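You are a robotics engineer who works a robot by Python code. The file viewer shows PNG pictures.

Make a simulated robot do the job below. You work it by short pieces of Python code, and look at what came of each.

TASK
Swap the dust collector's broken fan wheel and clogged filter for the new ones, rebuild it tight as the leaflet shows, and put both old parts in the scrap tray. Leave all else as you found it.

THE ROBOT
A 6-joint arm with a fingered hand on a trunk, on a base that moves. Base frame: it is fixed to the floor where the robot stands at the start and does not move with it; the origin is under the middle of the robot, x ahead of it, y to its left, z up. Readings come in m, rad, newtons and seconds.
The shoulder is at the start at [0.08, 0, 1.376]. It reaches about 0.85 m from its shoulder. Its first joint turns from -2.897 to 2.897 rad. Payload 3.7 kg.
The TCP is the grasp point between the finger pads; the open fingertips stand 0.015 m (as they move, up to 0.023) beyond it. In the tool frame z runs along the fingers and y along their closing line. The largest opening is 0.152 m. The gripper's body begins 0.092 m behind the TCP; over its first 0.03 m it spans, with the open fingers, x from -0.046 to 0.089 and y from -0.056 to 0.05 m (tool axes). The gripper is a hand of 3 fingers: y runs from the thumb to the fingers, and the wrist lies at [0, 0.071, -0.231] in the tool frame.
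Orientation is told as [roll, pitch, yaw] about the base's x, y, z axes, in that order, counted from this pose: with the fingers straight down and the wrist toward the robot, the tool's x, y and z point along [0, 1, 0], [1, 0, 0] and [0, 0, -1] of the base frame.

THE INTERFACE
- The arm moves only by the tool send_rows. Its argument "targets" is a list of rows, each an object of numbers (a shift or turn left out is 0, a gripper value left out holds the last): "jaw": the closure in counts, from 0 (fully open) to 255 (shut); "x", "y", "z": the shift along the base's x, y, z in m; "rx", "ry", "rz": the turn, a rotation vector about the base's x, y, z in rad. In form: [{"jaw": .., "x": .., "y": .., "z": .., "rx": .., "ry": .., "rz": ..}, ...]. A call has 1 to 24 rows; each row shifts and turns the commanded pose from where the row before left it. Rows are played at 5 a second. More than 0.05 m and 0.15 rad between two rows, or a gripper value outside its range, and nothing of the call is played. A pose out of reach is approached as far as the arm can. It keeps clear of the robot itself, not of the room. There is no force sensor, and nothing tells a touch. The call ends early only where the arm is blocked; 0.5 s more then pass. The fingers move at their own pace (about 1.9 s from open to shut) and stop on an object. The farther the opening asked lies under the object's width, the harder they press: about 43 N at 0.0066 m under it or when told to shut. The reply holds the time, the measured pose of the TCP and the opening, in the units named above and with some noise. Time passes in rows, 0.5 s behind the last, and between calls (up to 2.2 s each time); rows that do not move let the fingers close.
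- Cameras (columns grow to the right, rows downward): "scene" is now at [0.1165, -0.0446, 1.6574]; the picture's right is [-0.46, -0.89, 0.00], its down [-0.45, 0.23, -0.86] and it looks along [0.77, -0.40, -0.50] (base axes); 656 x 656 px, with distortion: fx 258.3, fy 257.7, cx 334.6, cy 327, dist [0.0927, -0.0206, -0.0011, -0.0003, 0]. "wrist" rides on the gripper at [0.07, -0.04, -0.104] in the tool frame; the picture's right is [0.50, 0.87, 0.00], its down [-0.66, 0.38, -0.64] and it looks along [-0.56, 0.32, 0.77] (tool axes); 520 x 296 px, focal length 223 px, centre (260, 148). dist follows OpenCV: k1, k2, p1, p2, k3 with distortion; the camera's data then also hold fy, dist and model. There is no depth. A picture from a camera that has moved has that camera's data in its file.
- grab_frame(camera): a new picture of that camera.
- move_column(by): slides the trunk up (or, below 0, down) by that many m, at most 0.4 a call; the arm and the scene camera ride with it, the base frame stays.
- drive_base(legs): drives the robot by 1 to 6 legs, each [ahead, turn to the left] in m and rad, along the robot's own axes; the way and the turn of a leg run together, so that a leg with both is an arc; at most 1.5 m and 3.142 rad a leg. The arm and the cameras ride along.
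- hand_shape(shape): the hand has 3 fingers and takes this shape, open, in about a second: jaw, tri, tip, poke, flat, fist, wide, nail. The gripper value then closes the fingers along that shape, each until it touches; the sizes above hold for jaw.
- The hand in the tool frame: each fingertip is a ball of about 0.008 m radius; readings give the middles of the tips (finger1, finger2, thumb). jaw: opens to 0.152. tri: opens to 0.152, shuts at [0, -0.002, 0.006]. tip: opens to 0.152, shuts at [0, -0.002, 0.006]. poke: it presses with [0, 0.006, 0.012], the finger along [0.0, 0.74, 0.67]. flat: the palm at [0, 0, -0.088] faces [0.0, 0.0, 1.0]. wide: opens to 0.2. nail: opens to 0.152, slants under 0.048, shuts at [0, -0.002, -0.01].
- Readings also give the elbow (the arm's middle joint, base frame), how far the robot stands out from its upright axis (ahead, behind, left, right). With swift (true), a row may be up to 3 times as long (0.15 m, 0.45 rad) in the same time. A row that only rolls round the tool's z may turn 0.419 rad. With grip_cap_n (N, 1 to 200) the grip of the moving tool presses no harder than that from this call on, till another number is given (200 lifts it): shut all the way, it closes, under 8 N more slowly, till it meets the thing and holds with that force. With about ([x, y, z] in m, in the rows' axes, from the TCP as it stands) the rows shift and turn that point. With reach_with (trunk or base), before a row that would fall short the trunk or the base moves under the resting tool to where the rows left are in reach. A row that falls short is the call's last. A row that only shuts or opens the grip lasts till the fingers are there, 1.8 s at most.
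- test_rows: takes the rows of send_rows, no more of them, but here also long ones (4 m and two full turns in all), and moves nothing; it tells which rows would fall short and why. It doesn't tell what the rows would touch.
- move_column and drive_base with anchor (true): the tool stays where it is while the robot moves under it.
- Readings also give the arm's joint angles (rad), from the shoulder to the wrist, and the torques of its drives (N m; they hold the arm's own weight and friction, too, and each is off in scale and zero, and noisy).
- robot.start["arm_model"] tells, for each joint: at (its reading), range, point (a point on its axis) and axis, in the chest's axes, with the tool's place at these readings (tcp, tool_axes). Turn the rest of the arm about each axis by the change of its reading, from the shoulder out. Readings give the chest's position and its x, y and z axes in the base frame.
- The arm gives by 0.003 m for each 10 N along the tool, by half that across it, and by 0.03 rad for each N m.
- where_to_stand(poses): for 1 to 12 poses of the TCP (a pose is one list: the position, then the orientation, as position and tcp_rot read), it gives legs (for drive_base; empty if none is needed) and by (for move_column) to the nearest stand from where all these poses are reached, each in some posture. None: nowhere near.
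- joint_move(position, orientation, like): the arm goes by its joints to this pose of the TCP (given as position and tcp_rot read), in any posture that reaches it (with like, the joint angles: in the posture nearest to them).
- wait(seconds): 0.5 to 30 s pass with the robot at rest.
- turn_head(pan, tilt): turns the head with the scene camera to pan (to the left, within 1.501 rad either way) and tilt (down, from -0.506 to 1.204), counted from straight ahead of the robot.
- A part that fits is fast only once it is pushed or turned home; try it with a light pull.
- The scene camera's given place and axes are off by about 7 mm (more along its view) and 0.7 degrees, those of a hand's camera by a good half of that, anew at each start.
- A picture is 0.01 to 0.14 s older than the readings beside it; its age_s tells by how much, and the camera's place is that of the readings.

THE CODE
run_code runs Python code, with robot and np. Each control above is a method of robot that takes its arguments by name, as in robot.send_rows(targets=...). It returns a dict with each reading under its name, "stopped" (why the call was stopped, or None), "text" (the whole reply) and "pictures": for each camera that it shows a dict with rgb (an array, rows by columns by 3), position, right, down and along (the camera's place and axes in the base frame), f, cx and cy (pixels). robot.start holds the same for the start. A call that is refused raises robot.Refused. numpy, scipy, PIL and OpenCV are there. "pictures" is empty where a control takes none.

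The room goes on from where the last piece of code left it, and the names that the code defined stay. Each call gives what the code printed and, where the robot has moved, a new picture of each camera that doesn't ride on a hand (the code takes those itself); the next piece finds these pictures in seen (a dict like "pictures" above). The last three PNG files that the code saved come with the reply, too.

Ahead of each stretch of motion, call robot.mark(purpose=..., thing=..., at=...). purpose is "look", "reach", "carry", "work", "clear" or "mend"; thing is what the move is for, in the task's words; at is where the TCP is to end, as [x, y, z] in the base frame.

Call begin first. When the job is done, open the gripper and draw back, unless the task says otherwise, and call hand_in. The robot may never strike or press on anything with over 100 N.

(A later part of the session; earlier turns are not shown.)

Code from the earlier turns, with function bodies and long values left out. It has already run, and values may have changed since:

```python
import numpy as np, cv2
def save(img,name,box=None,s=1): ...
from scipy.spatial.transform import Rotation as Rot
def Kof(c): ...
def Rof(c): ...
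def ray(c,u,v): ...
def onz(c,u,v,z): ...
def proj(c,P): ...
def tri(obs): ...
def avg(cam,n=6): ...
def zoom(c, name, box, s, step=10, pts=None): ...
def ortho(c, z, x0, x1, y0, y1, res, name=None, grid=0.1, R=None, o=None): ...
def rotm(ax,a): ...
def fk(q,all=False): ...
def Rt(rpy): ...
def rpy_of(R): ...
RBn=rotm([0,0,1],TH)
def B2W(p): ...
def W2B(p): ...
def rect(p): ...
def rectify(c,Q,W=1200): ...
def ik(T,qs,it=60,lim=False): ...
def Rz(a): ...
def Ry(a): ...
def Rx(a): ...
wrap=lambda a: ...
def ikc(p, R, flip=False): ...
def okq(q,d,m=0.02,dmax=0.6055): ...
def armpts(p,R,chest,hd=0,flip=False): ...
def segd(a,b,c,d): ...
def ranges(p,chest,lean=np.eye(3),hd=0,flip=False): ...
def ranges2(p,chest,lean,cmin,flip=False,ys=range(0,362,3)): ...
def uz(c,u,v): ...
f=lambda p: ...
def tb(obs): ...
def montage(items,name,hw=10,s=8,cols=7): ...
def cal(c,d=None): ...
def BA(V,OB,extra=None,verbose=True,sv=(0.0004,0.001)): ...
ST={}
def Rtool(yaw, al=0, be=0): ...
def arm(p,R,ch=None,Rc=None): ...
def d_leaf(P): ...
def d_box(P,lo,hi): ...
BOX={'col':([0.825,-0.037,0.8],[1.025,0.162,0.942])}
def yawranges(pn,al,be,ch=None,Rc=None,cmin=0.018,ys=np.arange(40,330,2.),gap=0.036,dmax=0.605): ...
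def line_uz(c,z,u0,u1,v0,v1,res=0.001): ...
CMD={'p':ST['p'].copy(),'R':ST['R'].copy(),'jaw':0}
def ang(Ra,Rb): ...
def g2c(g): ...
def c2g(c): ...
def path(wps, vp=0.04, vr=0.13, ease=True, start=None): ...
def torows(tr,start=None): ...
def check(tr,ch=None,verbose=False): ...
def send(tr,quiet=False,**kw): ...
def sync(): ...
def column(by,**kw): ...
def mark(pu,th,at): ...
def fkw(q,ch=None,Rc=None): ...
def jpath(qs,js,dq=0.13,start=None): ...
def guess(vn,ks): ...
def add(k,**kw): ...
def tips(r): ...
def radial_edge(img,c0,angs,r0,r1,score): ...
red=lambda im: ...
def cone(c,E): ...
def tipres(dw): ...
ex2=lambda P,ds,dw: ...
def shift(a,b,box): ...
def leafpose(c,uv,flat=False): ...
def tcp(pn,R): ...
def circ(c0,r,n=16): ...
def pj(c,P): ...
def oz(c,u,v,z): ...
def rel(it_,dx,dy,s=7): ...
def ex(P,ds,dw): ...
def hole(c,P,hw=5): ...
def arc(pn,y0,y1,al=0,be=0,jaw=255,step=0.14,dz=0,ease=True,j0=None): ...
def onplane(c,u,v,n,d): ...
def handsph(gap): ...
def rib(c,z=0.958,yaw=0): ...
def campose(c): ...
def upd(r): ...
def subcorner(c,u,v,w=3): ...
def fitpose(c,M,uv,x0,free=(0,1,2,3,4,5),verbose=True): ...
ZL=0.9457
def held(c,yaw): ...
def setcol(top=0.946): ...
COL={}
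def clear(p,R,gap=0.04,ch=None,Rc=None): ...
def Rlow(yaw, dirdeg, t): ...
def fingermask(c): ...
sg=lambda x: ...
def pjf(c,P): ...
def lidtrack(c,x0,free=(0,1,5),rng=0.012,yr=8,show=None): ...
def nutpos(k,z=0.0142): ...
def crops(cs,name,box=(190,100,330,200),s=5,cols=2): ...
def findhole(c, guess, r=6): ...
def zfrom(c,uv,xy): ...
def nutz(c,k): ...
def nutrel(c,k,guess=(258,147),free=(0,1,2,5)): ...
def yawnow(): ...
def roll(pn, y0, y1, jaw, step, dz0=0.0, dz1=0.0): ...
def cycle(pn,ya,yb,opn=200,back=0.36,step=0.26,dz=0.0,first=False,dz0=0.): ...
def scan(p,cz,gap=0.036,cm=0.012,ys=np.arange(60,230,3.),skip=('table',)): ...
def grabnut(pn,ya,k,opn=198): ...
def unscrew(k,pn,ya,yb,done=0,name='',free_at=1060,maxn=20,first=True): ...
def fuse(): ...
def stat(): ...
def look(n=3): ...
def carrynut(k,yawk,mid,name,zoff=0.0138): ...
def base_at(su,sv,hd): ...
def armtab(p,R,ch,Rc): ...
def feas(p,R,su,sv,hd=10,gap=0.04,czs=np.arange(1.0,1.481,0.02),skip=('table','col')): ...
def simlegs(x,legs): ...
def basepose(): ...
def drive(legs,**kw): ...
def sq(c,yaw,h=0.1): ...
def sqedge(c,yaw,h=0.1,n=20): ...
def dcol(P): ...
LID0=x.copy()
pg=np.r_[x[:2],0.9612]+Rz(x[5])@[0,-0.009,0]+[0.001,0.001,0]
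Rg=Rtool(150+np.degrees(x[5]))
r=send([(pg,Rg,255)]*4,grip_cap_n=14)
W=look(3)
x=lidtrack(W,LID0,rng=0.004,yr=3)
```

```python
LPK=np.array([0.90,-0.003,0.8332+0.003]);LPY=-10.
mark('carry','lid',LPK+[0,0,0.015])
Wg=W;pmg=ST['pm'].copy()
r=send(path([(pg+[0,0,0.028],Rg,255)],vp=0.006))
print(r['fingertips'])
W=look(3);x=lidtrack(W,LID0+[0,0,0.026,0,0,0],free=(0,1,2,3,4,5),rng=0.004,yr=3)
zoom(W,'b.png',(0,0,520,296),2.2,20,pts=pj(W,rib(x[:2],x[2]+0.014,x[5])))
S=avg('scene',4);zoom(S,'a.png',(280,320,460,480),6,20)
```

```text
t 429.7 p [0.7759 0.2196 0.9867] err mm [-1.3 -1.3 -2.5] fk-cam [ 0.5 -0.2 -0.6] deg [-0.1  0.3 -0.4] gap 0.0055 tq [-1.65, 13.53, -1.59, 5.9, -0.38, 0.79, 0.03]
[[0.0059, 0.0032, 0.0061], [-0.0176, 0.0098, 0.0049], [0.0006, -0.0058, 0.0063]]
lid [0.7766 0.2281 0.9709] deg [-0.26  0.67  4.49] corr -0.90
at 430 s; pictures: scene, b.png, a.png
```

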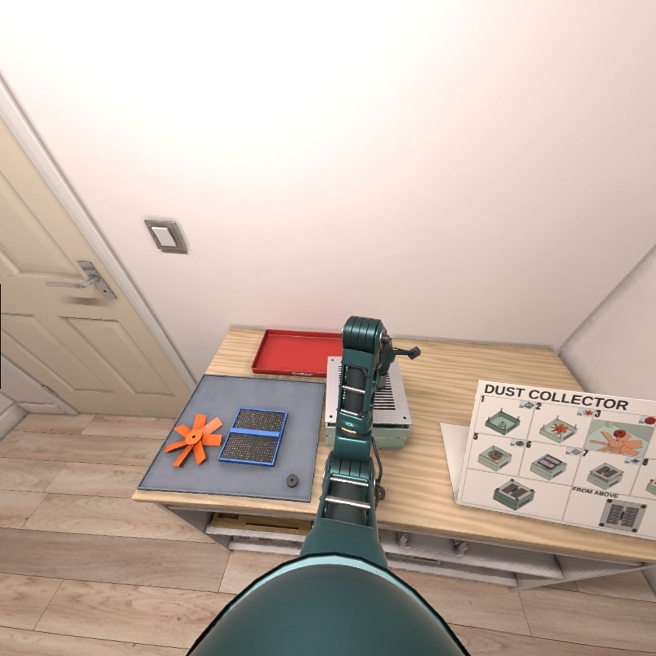

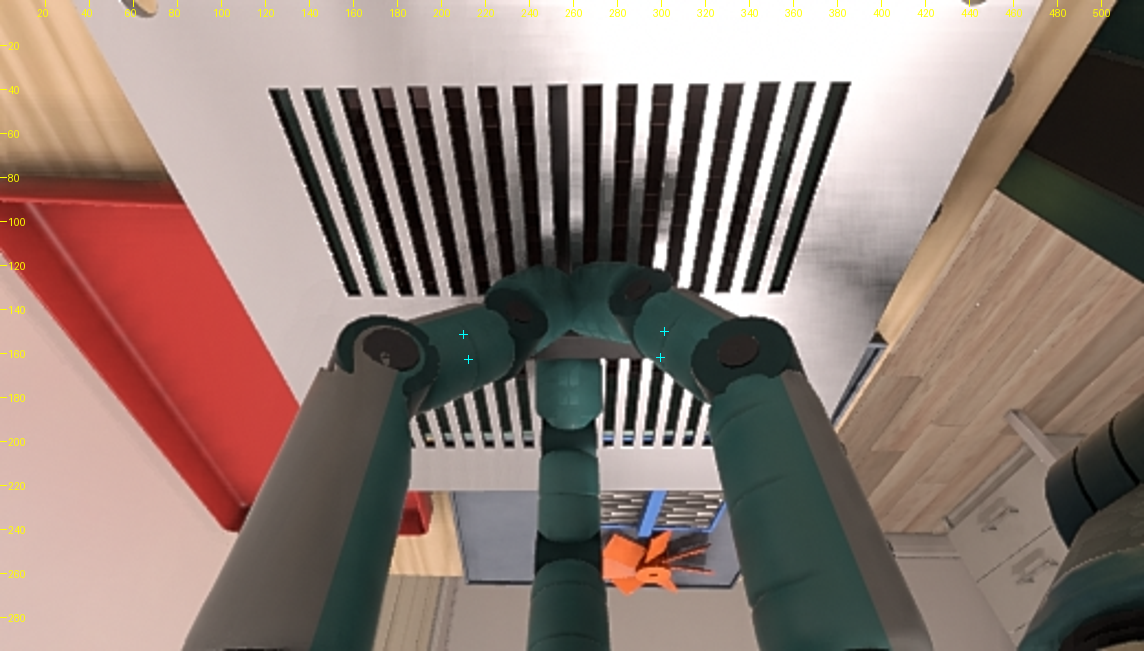

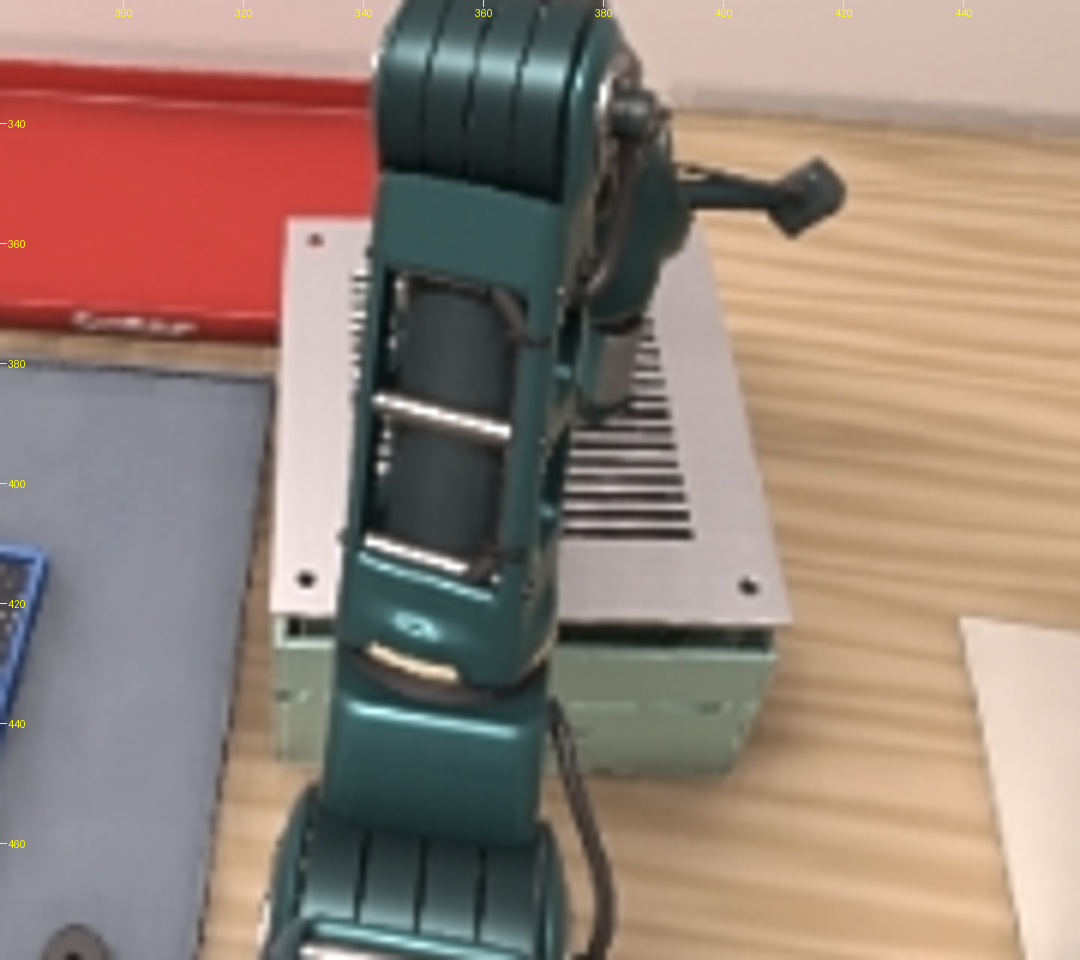

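```python
def objpose(x): return x[:3].copy(),Rot.from_rotvec(x[3:]).as_matrix()
po,Ro=objpose(x);REL=(CMD['R'].T@(po-ST['pm']),CMD['R'].T@Rz(x[5]))
def handfor(pc,yaw,rel=None):
    rel=rel or REL;R=Rz(np.radians(yaw))@rel[1].T;return np.array(pc)-R@rel[0],R
def objclear(tr,rel=None,h=0.1,zs=(-0.003,)):
    rel=rel or REL;m={}
    for i,(p,R,j) in enumerate(tr):
        E=np.vstack([sqedge([0,0],0,h)+[0,0,z] for z in zs])@(R@rel[1]).T+p+R@rel[0]
        o={'leaf':d_leaf(E).min(),'col':dcol(E).min(),'wall':1.10-E[:,0].max()}
        for k,b in BOX.items(): o[k]=d_box(E,*b).min()
        for k in o: m[k]=min(m.get(k,(9,0)),(round(float(o[k]),3),i))
    print('obj',m)
COL['top']=0.958
wp=[(*handfor([0.80,0.215,0.985],3),255),(*handfor([0.88,0.12,0.987],-4),255),(*handfor([0.902,0.0,0.975],-10),255),(*handfor([0.90,-0.003,0.92],-10),255),(*handfor([0.90,-0.003,0.8475],-10),255)]
tr=path(wp,vp=[0.025,0.035,0.035,0.025,0.02]);bad=check(tr);objclear(tr)
if not bad:
    r=send(tr);W=look(3);x=lidtrack(W,[0.9,-0.003,0.8475,0,0,np.radians(-10)],free=(0,1,2,3,4,5),rng=0.004,yr=3)
    S=avg('scene',4);zoom(S,'a.png',(300,310,520,480),5,20);zoom(W,'b.png',(0,0,520,296),2.2,20)
```

```text
rows 15 bad [] d 0.392..0.591 maxdq 0.16 {'armleaf': (0.035, 14), 'handleaf': (0.073, 14), 'wall': (0.149, 8), 'table': (0.014, 14), 'col': (0.023, 0), 'armcol': (0.043, 2)}
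obj {'leaf': (0.021, 14), 'col': (0.018, 9), 'wall': (0.082, 8)}
t 433.0 p [ 0.897  -0.0135  0.8599] err mm [-0.2 -2.3 -3.4] fk-cam [ 0.2 -0.7 -0.1] deg [ 0.1  0.3 -0.1] gap 0.0055 tq [-1.35, 19.11, -1.7, 8.19, -0.22, 0.76, -0.03]
lid [ 0.9    -0.0052  0.8439] deg [ 0.07  0.62 -9.63] corr -0.82
at 433 s; pictures: scene, a.png, b.png
```

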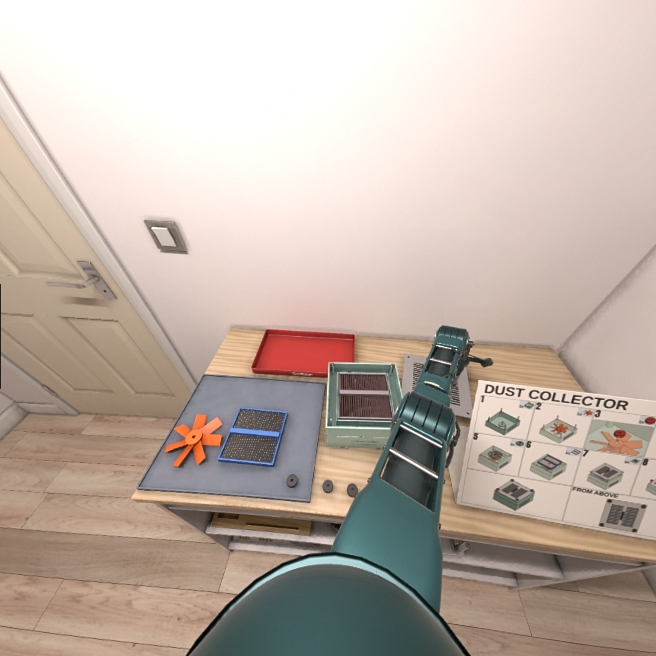

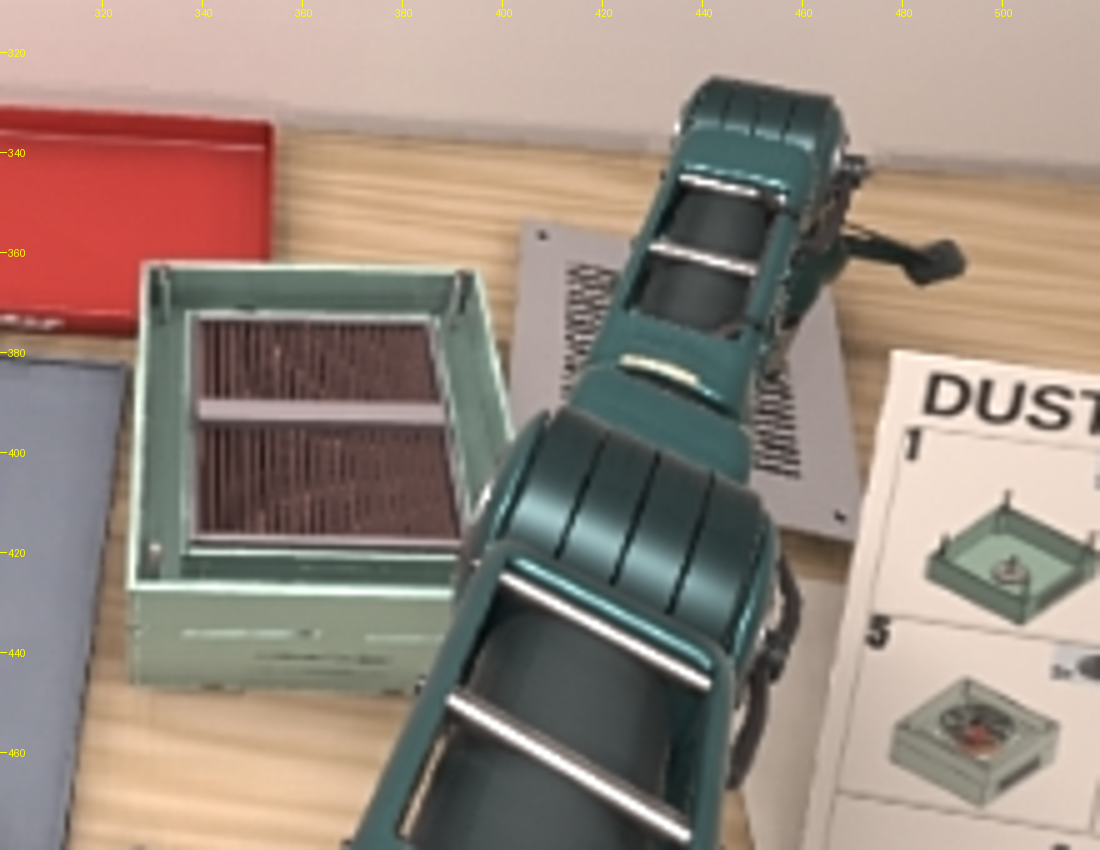

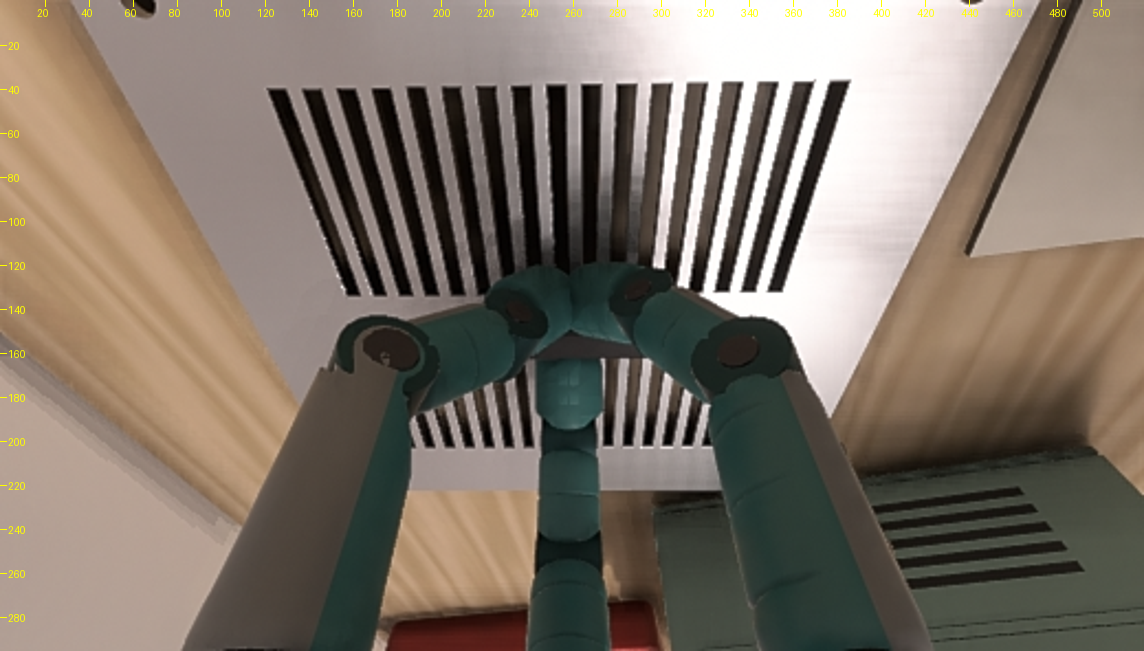

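```python
p=CMD['p']-[0,0,0.008];r=send(path([(p,None,255)],vp=0.004))
W=look(3);x=lidtrack(W,[0.9,-0.005,0.836,0,0,np.radians(-10)],free=(0,1,2,3,4,5),rng=0.004,yr=3)
if x[2]<0.8385:
    mark('clear','lid',p+[0,0,0.03])
    r=send([(p,CMD['R'],188)])
    W=look(3);LIDP=lidtrack(W,x,free=(0,1,2,3,4,5),rng=0.004,yr=3);LIDP_CMD=(CMD['p'].copy(),CMD['R'].copy(),ST['pm'].copy(),ST['ch'][2])
SC=avg('scene',12);zoom(SC,'a.png',(315,350,415,455),10,10)
ortho(cal(SC),0.935,0.64,0.92,0.09,0.37,0.0003,'b.png',0.02,R=RBn,o=np.zeros(3))
```

```text
t 434.2 p [ 0.8967 -0.0128  0.8515] err mm [-0.5 -1.6 -3.8] fk-cam [-0.6  0.2  0.3] deg [0.1 0.3 0. ] gap 0.0055 tq [-0.57, 18.77, -1.81, 7.99, -0.24, 0.87, 0.01]
lid [ 0.8996 -0.0046  0.8354] deg [-0.02  0.87 -9.57] corr -0.85
t 436.0 p [ 0.8966 -0.0122  0.8527] err mm [-0.6 -1.  -2.7] fk-cam [-1.1 -0.4 -1.7] deg [ 0.3  0.1 -0.1] gap 0.0402 tq [-1.3, 17.13, -1.64, 6.73, -0.26, 0.69, 0.05]
lid [ 0.9    -0.0047  0.8336] deg [ 0.2  -0.22 -9.57] corr -0.78
at 436 s; pictures: scene, a.png, b.png
```

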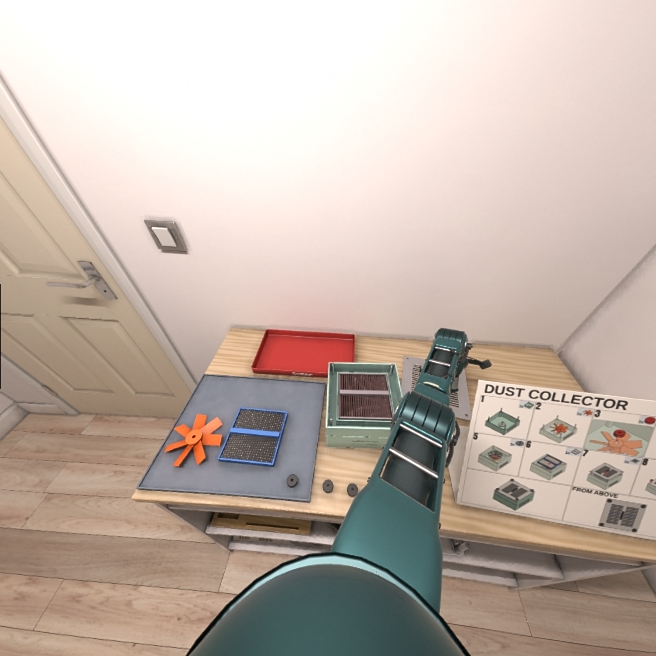

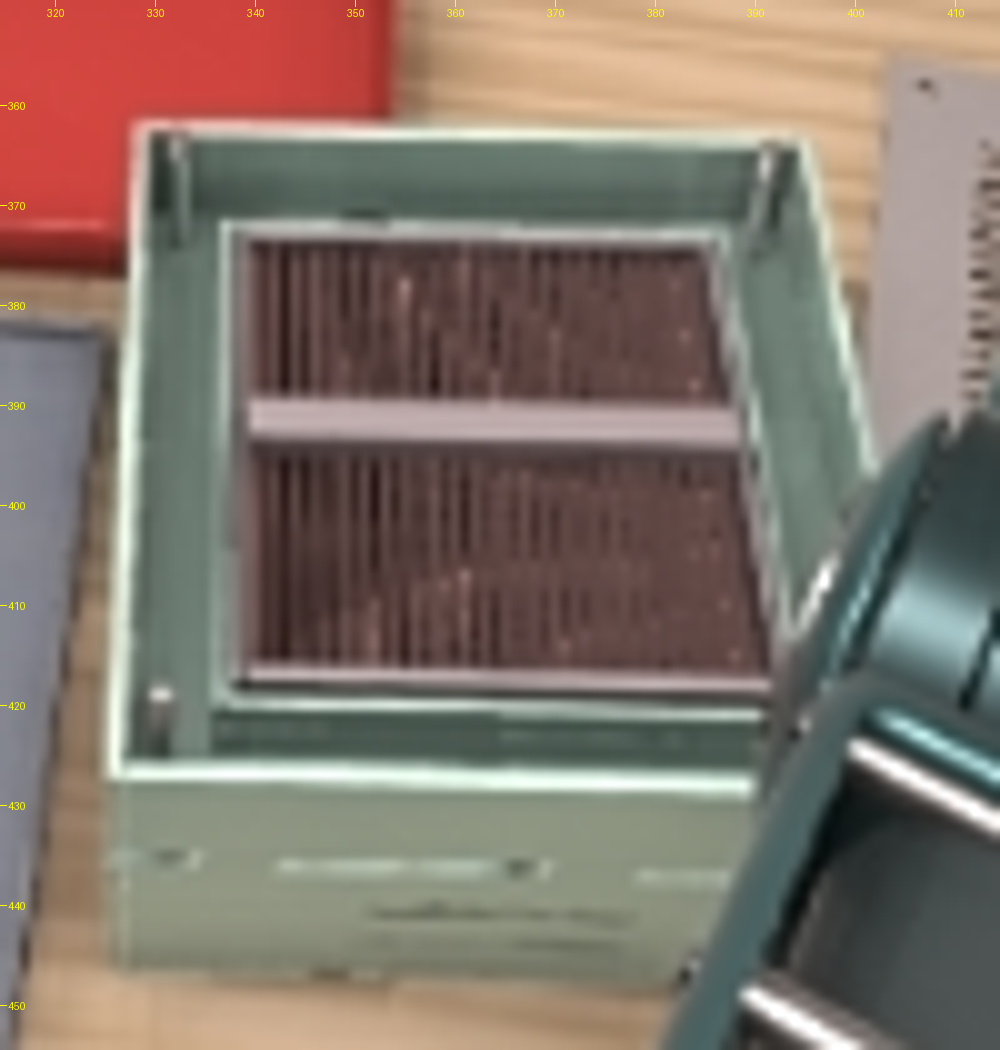

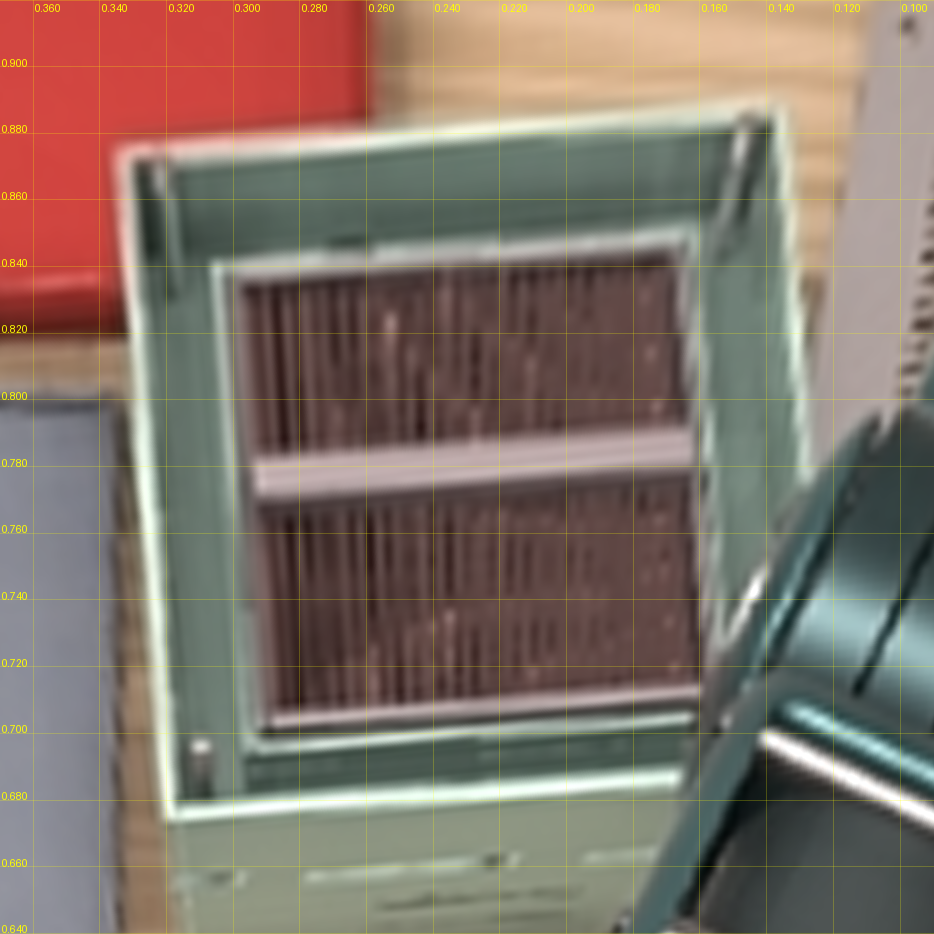

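```python
p0=CMD['p'].copy();mark('reach','clogged filter',[0.778,0.228,0.95])
tr=path([(p0+[0,0,0.03],CMD['R'],188),([0.885,0.02,0.96],Rtool(136),185),([0.835,0.125,1.0],Rtool(128),180),([0.785,0.222,0.99],Rtool(124),178)],vp=[0.02,0.045,0.045,0.04])
bad=check(tr)
k=int(np.argmin([np.linalg.norm(t[0]-[0.83,0.135,1.0]) for t in tr]))+1;print(k,tr[k-1][0])
if not bad:
    r=send(tr[:k]);WF1=look(6);r=send(path([tr[-1]],vp=0.04));WF2=look(6)
    zoom(WF1,'a.png',(0,0,520,296),2.4,20);zoom(WF2,'b.png',(0,0,520,296),2.4,20)
```

```text
rows 10 bad [9] d 0.414..0.592 maxdq 0.19 {'armleaf': (0.035, 0), 'handleaf': (0.066, 6), 'wall': (0.147, 0), 'table': (0.013, 0), 'col': (0.018, 9), 'armcol': (0.042, 7)}
7 [0.82956152 0.13592464 0.99998717]
at 436 s; pictures: none, as the robot has not moved
```

```python
RF=Rlow(124,184,7)
print(RF[:,2])
tr=path([(p0+[0,0,0.03],CMD['R'],188),([0.885,0.02,0.96],Rtool(136),185),([0.835,0.125,1.0],Rlow(128,184,3),180),([0.782,0.222,0.985],RF,178)],vp=[0.02,0.045,0.045,0.04])
bad=check(tr)
k=int(np.argmin([np.linalg.norm(t[0]-[0.83,0.135,1.0]) for t in tr]))+1;print(k,tr[k-1][0])
if not bad:
    r=send(tr[:k]);WF1=look(6);r=send(path([tr[-1]],vp=0.04));WF2=look(6)
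    zoom(WF1,'a.png',(0,0,520,296),2.4,20);zoom(WF2,'b.png',(0,0,520,296),2.4,20)
```

```text
[ 0.12157248  0.00850118 -0.99254615]
rows 10 bad [] d 0.386..0.592 maxdq 0.21 {'armleaf': (0.035, 0), 'handleaf': (0.061, 6), 'wall': (0.147, 0), 'table': (0.013, 0), 'col': (0.009, 9), 'armcol': (0.045, 6)}
7 [0.82877564 0.13709856 0.99995169]
t 438.0 p [0.829  0.1321 0.9981] err mm [ 0.2 -5.  -1.8] fk-cam [-1.2  0.3  0.1] deg [ 0.2  0.5 -0.2] gap 0.0443 tq [-1.01, 14.36, -1.49, 5.31, -0.27, 0.6, 0.0]
t 439.3 p [0.7823 0.2187 0.9823] err mm [ 0.3 -3.3 -2.7] fk-cam [-0.7  0.8 -1.2] deg [ 0.2  0.3 -0.1] gap 0.046 tq [-1.04, 12.01, -1.54, 4.66, -0.32, 0.59, -0.02]
at 439 s; pictures: scene, a.png, b.png
```

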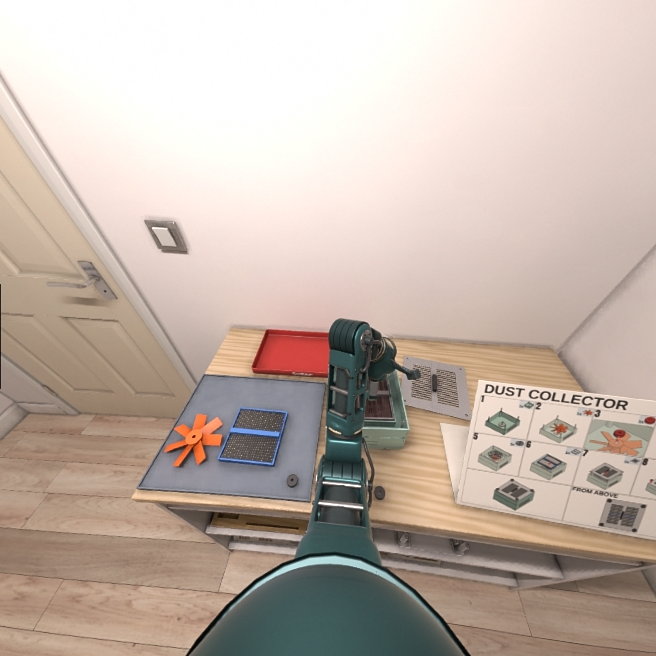

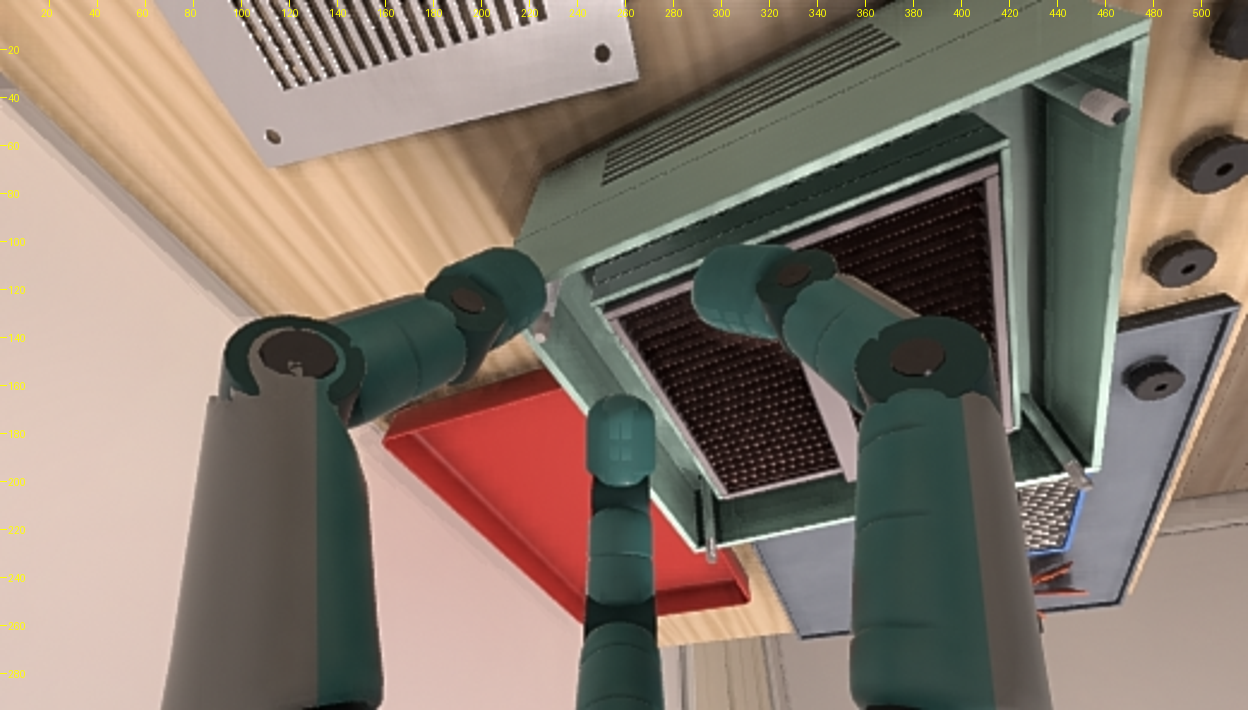

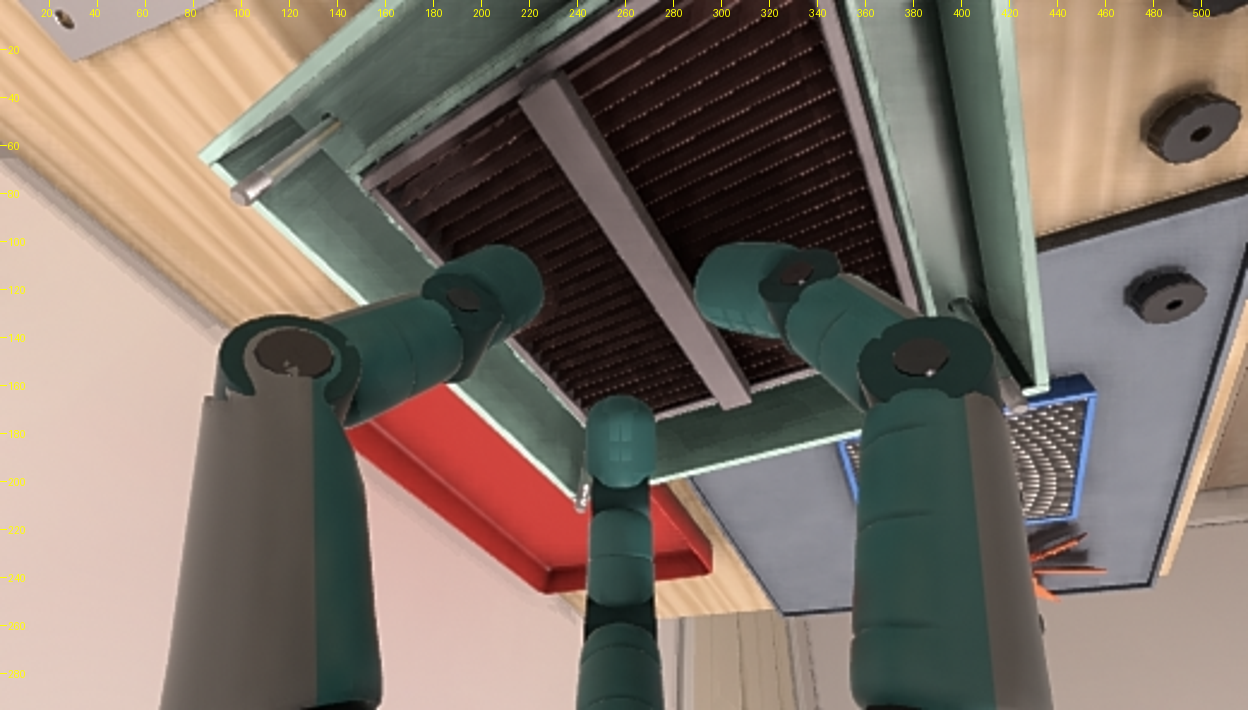

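```python
def gam(c,g=0.6):
    o=dict(c);o['rgb']=((c['rgb']/255.)**g*255).astype(np.uint8);return o
zoom(gam(WF2),'a.png',(130,0,270,100),9,10);zoom(gam(WF2),'b.png',(220,130,360,230),9,10);zoom(gam(WF1),'c.png',(235,90,375,240),8,10)
```

```text
at 439 s; pictures: a.png, b.png, c.png
```

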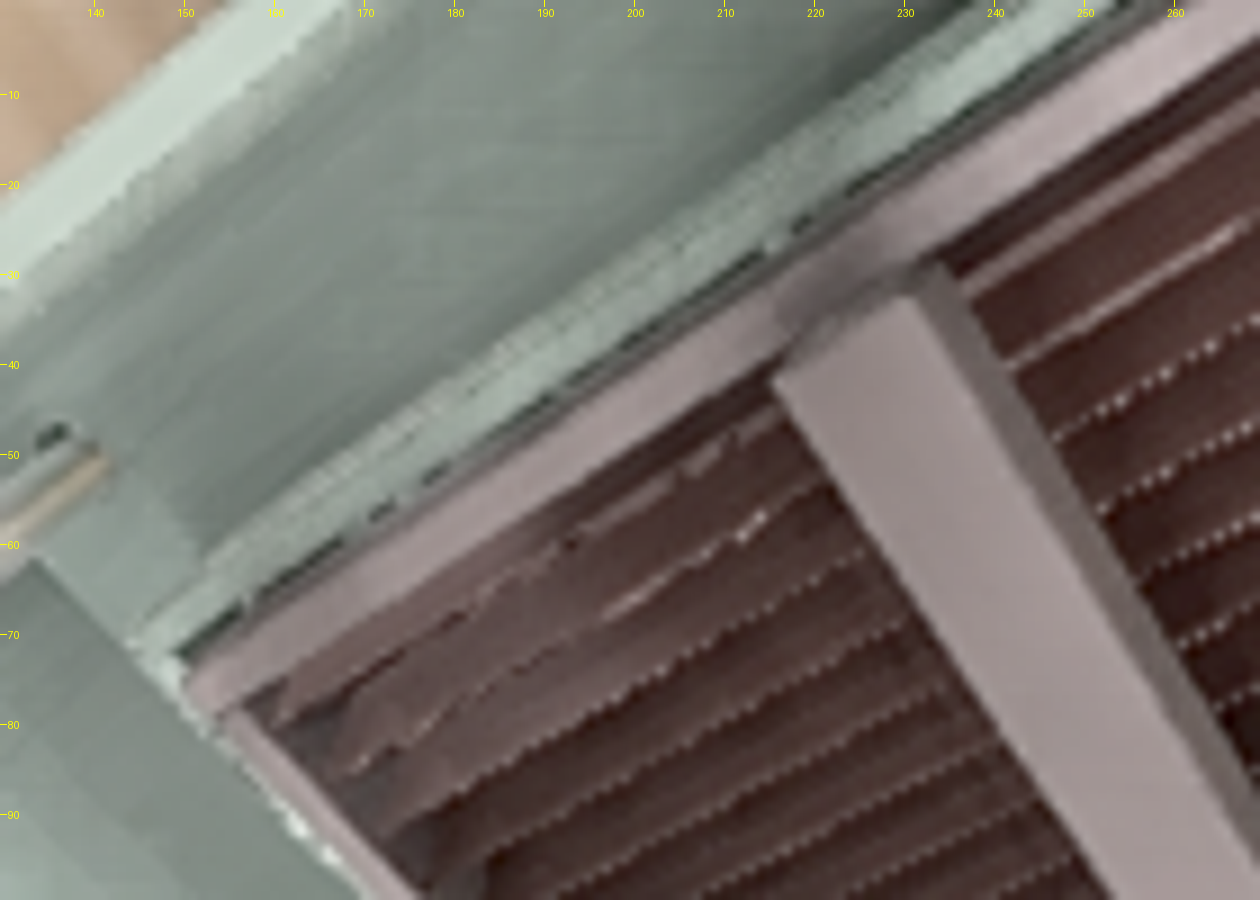

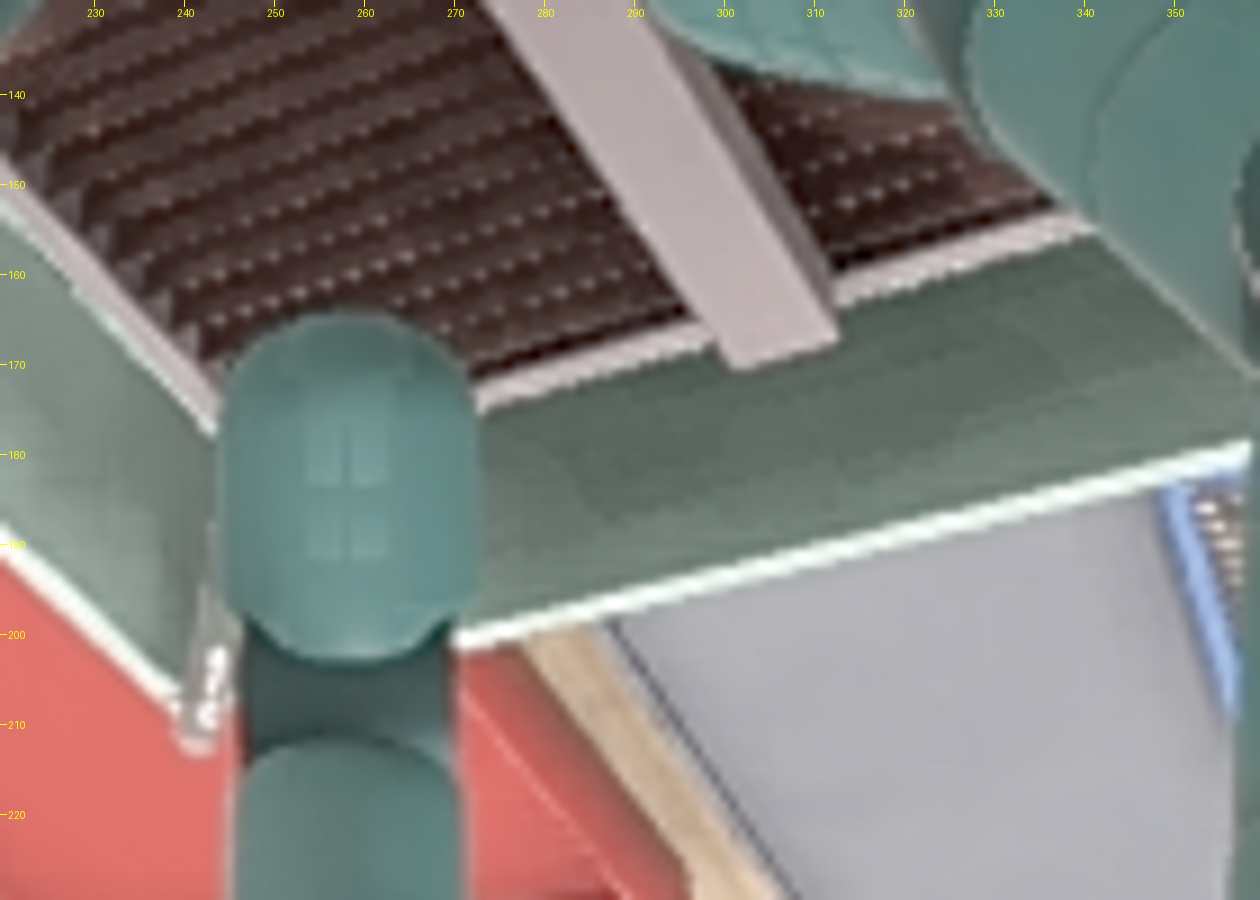

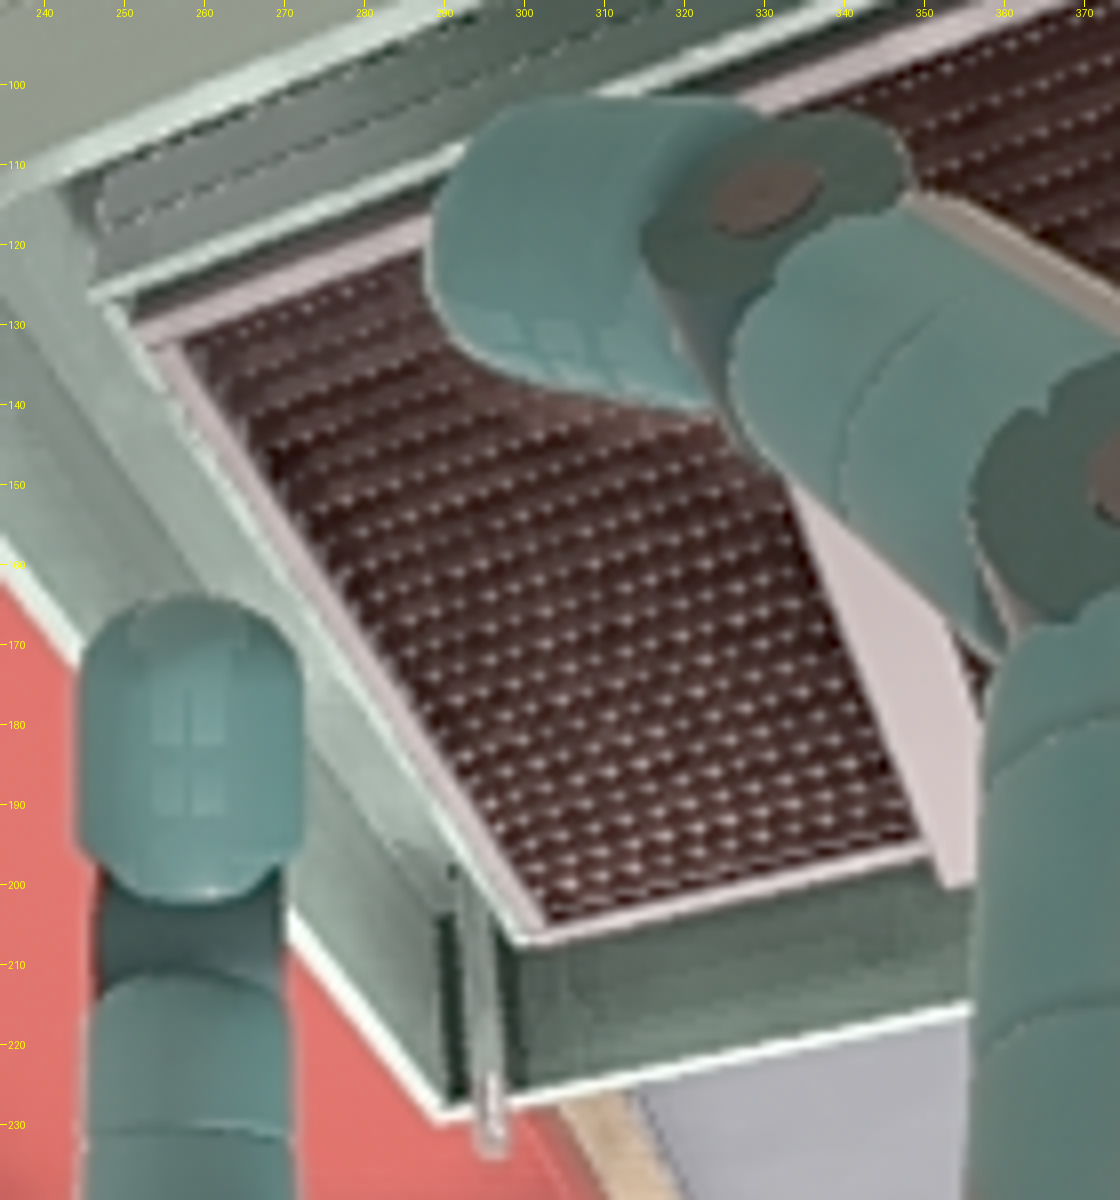

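```python
def tb(*obs):
    P,res=tri([(cal(c),u,v) for c,u,v in obs]);P=W2B(P);return P,res
def loc(P,c=None,y=None):
    c=COL['c'] if c is None else c;y=COL['yaw'] if y is None else y
    return (np.array(P)-np.r_[c[:2],0])@Rz(y)
for n,o in {'frameFR':[(WF2,150,75.5),(WF1,251,130.7)],'collarFR':[(WF2,143.5,70.5),(WF1,245.3,126.3)],'barLfar':[(WF2,301,170.6),(WF1,352.3,200.5)],
 'studFL':[(WF2,241.5,211),(WF1,296,232.5)],'studFR':[(WF2,99.5,81.5),(WF1,224.5,140.5)],'studNL':[(WF2,424.5,169.5),(WF1,452.5,201.5)],'housNL':[(WF2,436,162),(WF1,458,195.5)]}.items():
    P,res=tb(*o);print(n,np.round(P,4),np.round(loc(P),4),res)
zoom(gam(WF1),'a.png',(380,0,500,100),10,10);zoom(gam(WF2),'b.png',(70,30,170,100),12,10);zoom(gam(WF1),'c.png',(400,150,480,240),10,10)
```

```text
frameFR [0.8532 0.1635 0.9295] [ 0.0715 -0.0705  0.9295] [array([-0.1,  0.2]), array([ 0.1, -0.1])]
collarFR [0.8574 0.1588 0.9263] [ 0.0754 -0.0754  0.9263] [array([-0. ,  0.1]), array([ 0. , -0.1])]
barLfar [0.7788 0.2941 0.9398] [0.0067 0.0651 0.9398] [array([-0.1,  0.2]), array([ 0. , -0.1])]
studFL [0.857  0.3212 0.9538] [0.0867 0.0865 0.9538] [array([-0. ,  0.2]), array([ 0. , -0.2])]
studFR [0.8695 0.1484 0.9543] [ 0.0867 -0.0868  0.9543] [array([-0.2,  0.5]), array([ 0.1, -0.3])]
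studNL [0.6834 0.3076 0.9548] [-0.0875  0.0853  0.9548] [array([ 0.3, -0.5]), array([-0.2,  0.4])]
housNL [0.6714 0.3159 0.9438] [-0.0989  0.0946  0.9438] [array([ 0. , -0.1]), array([-0.,  0.])]
at 439 s; pictures: a.png, b.png, c.png
```

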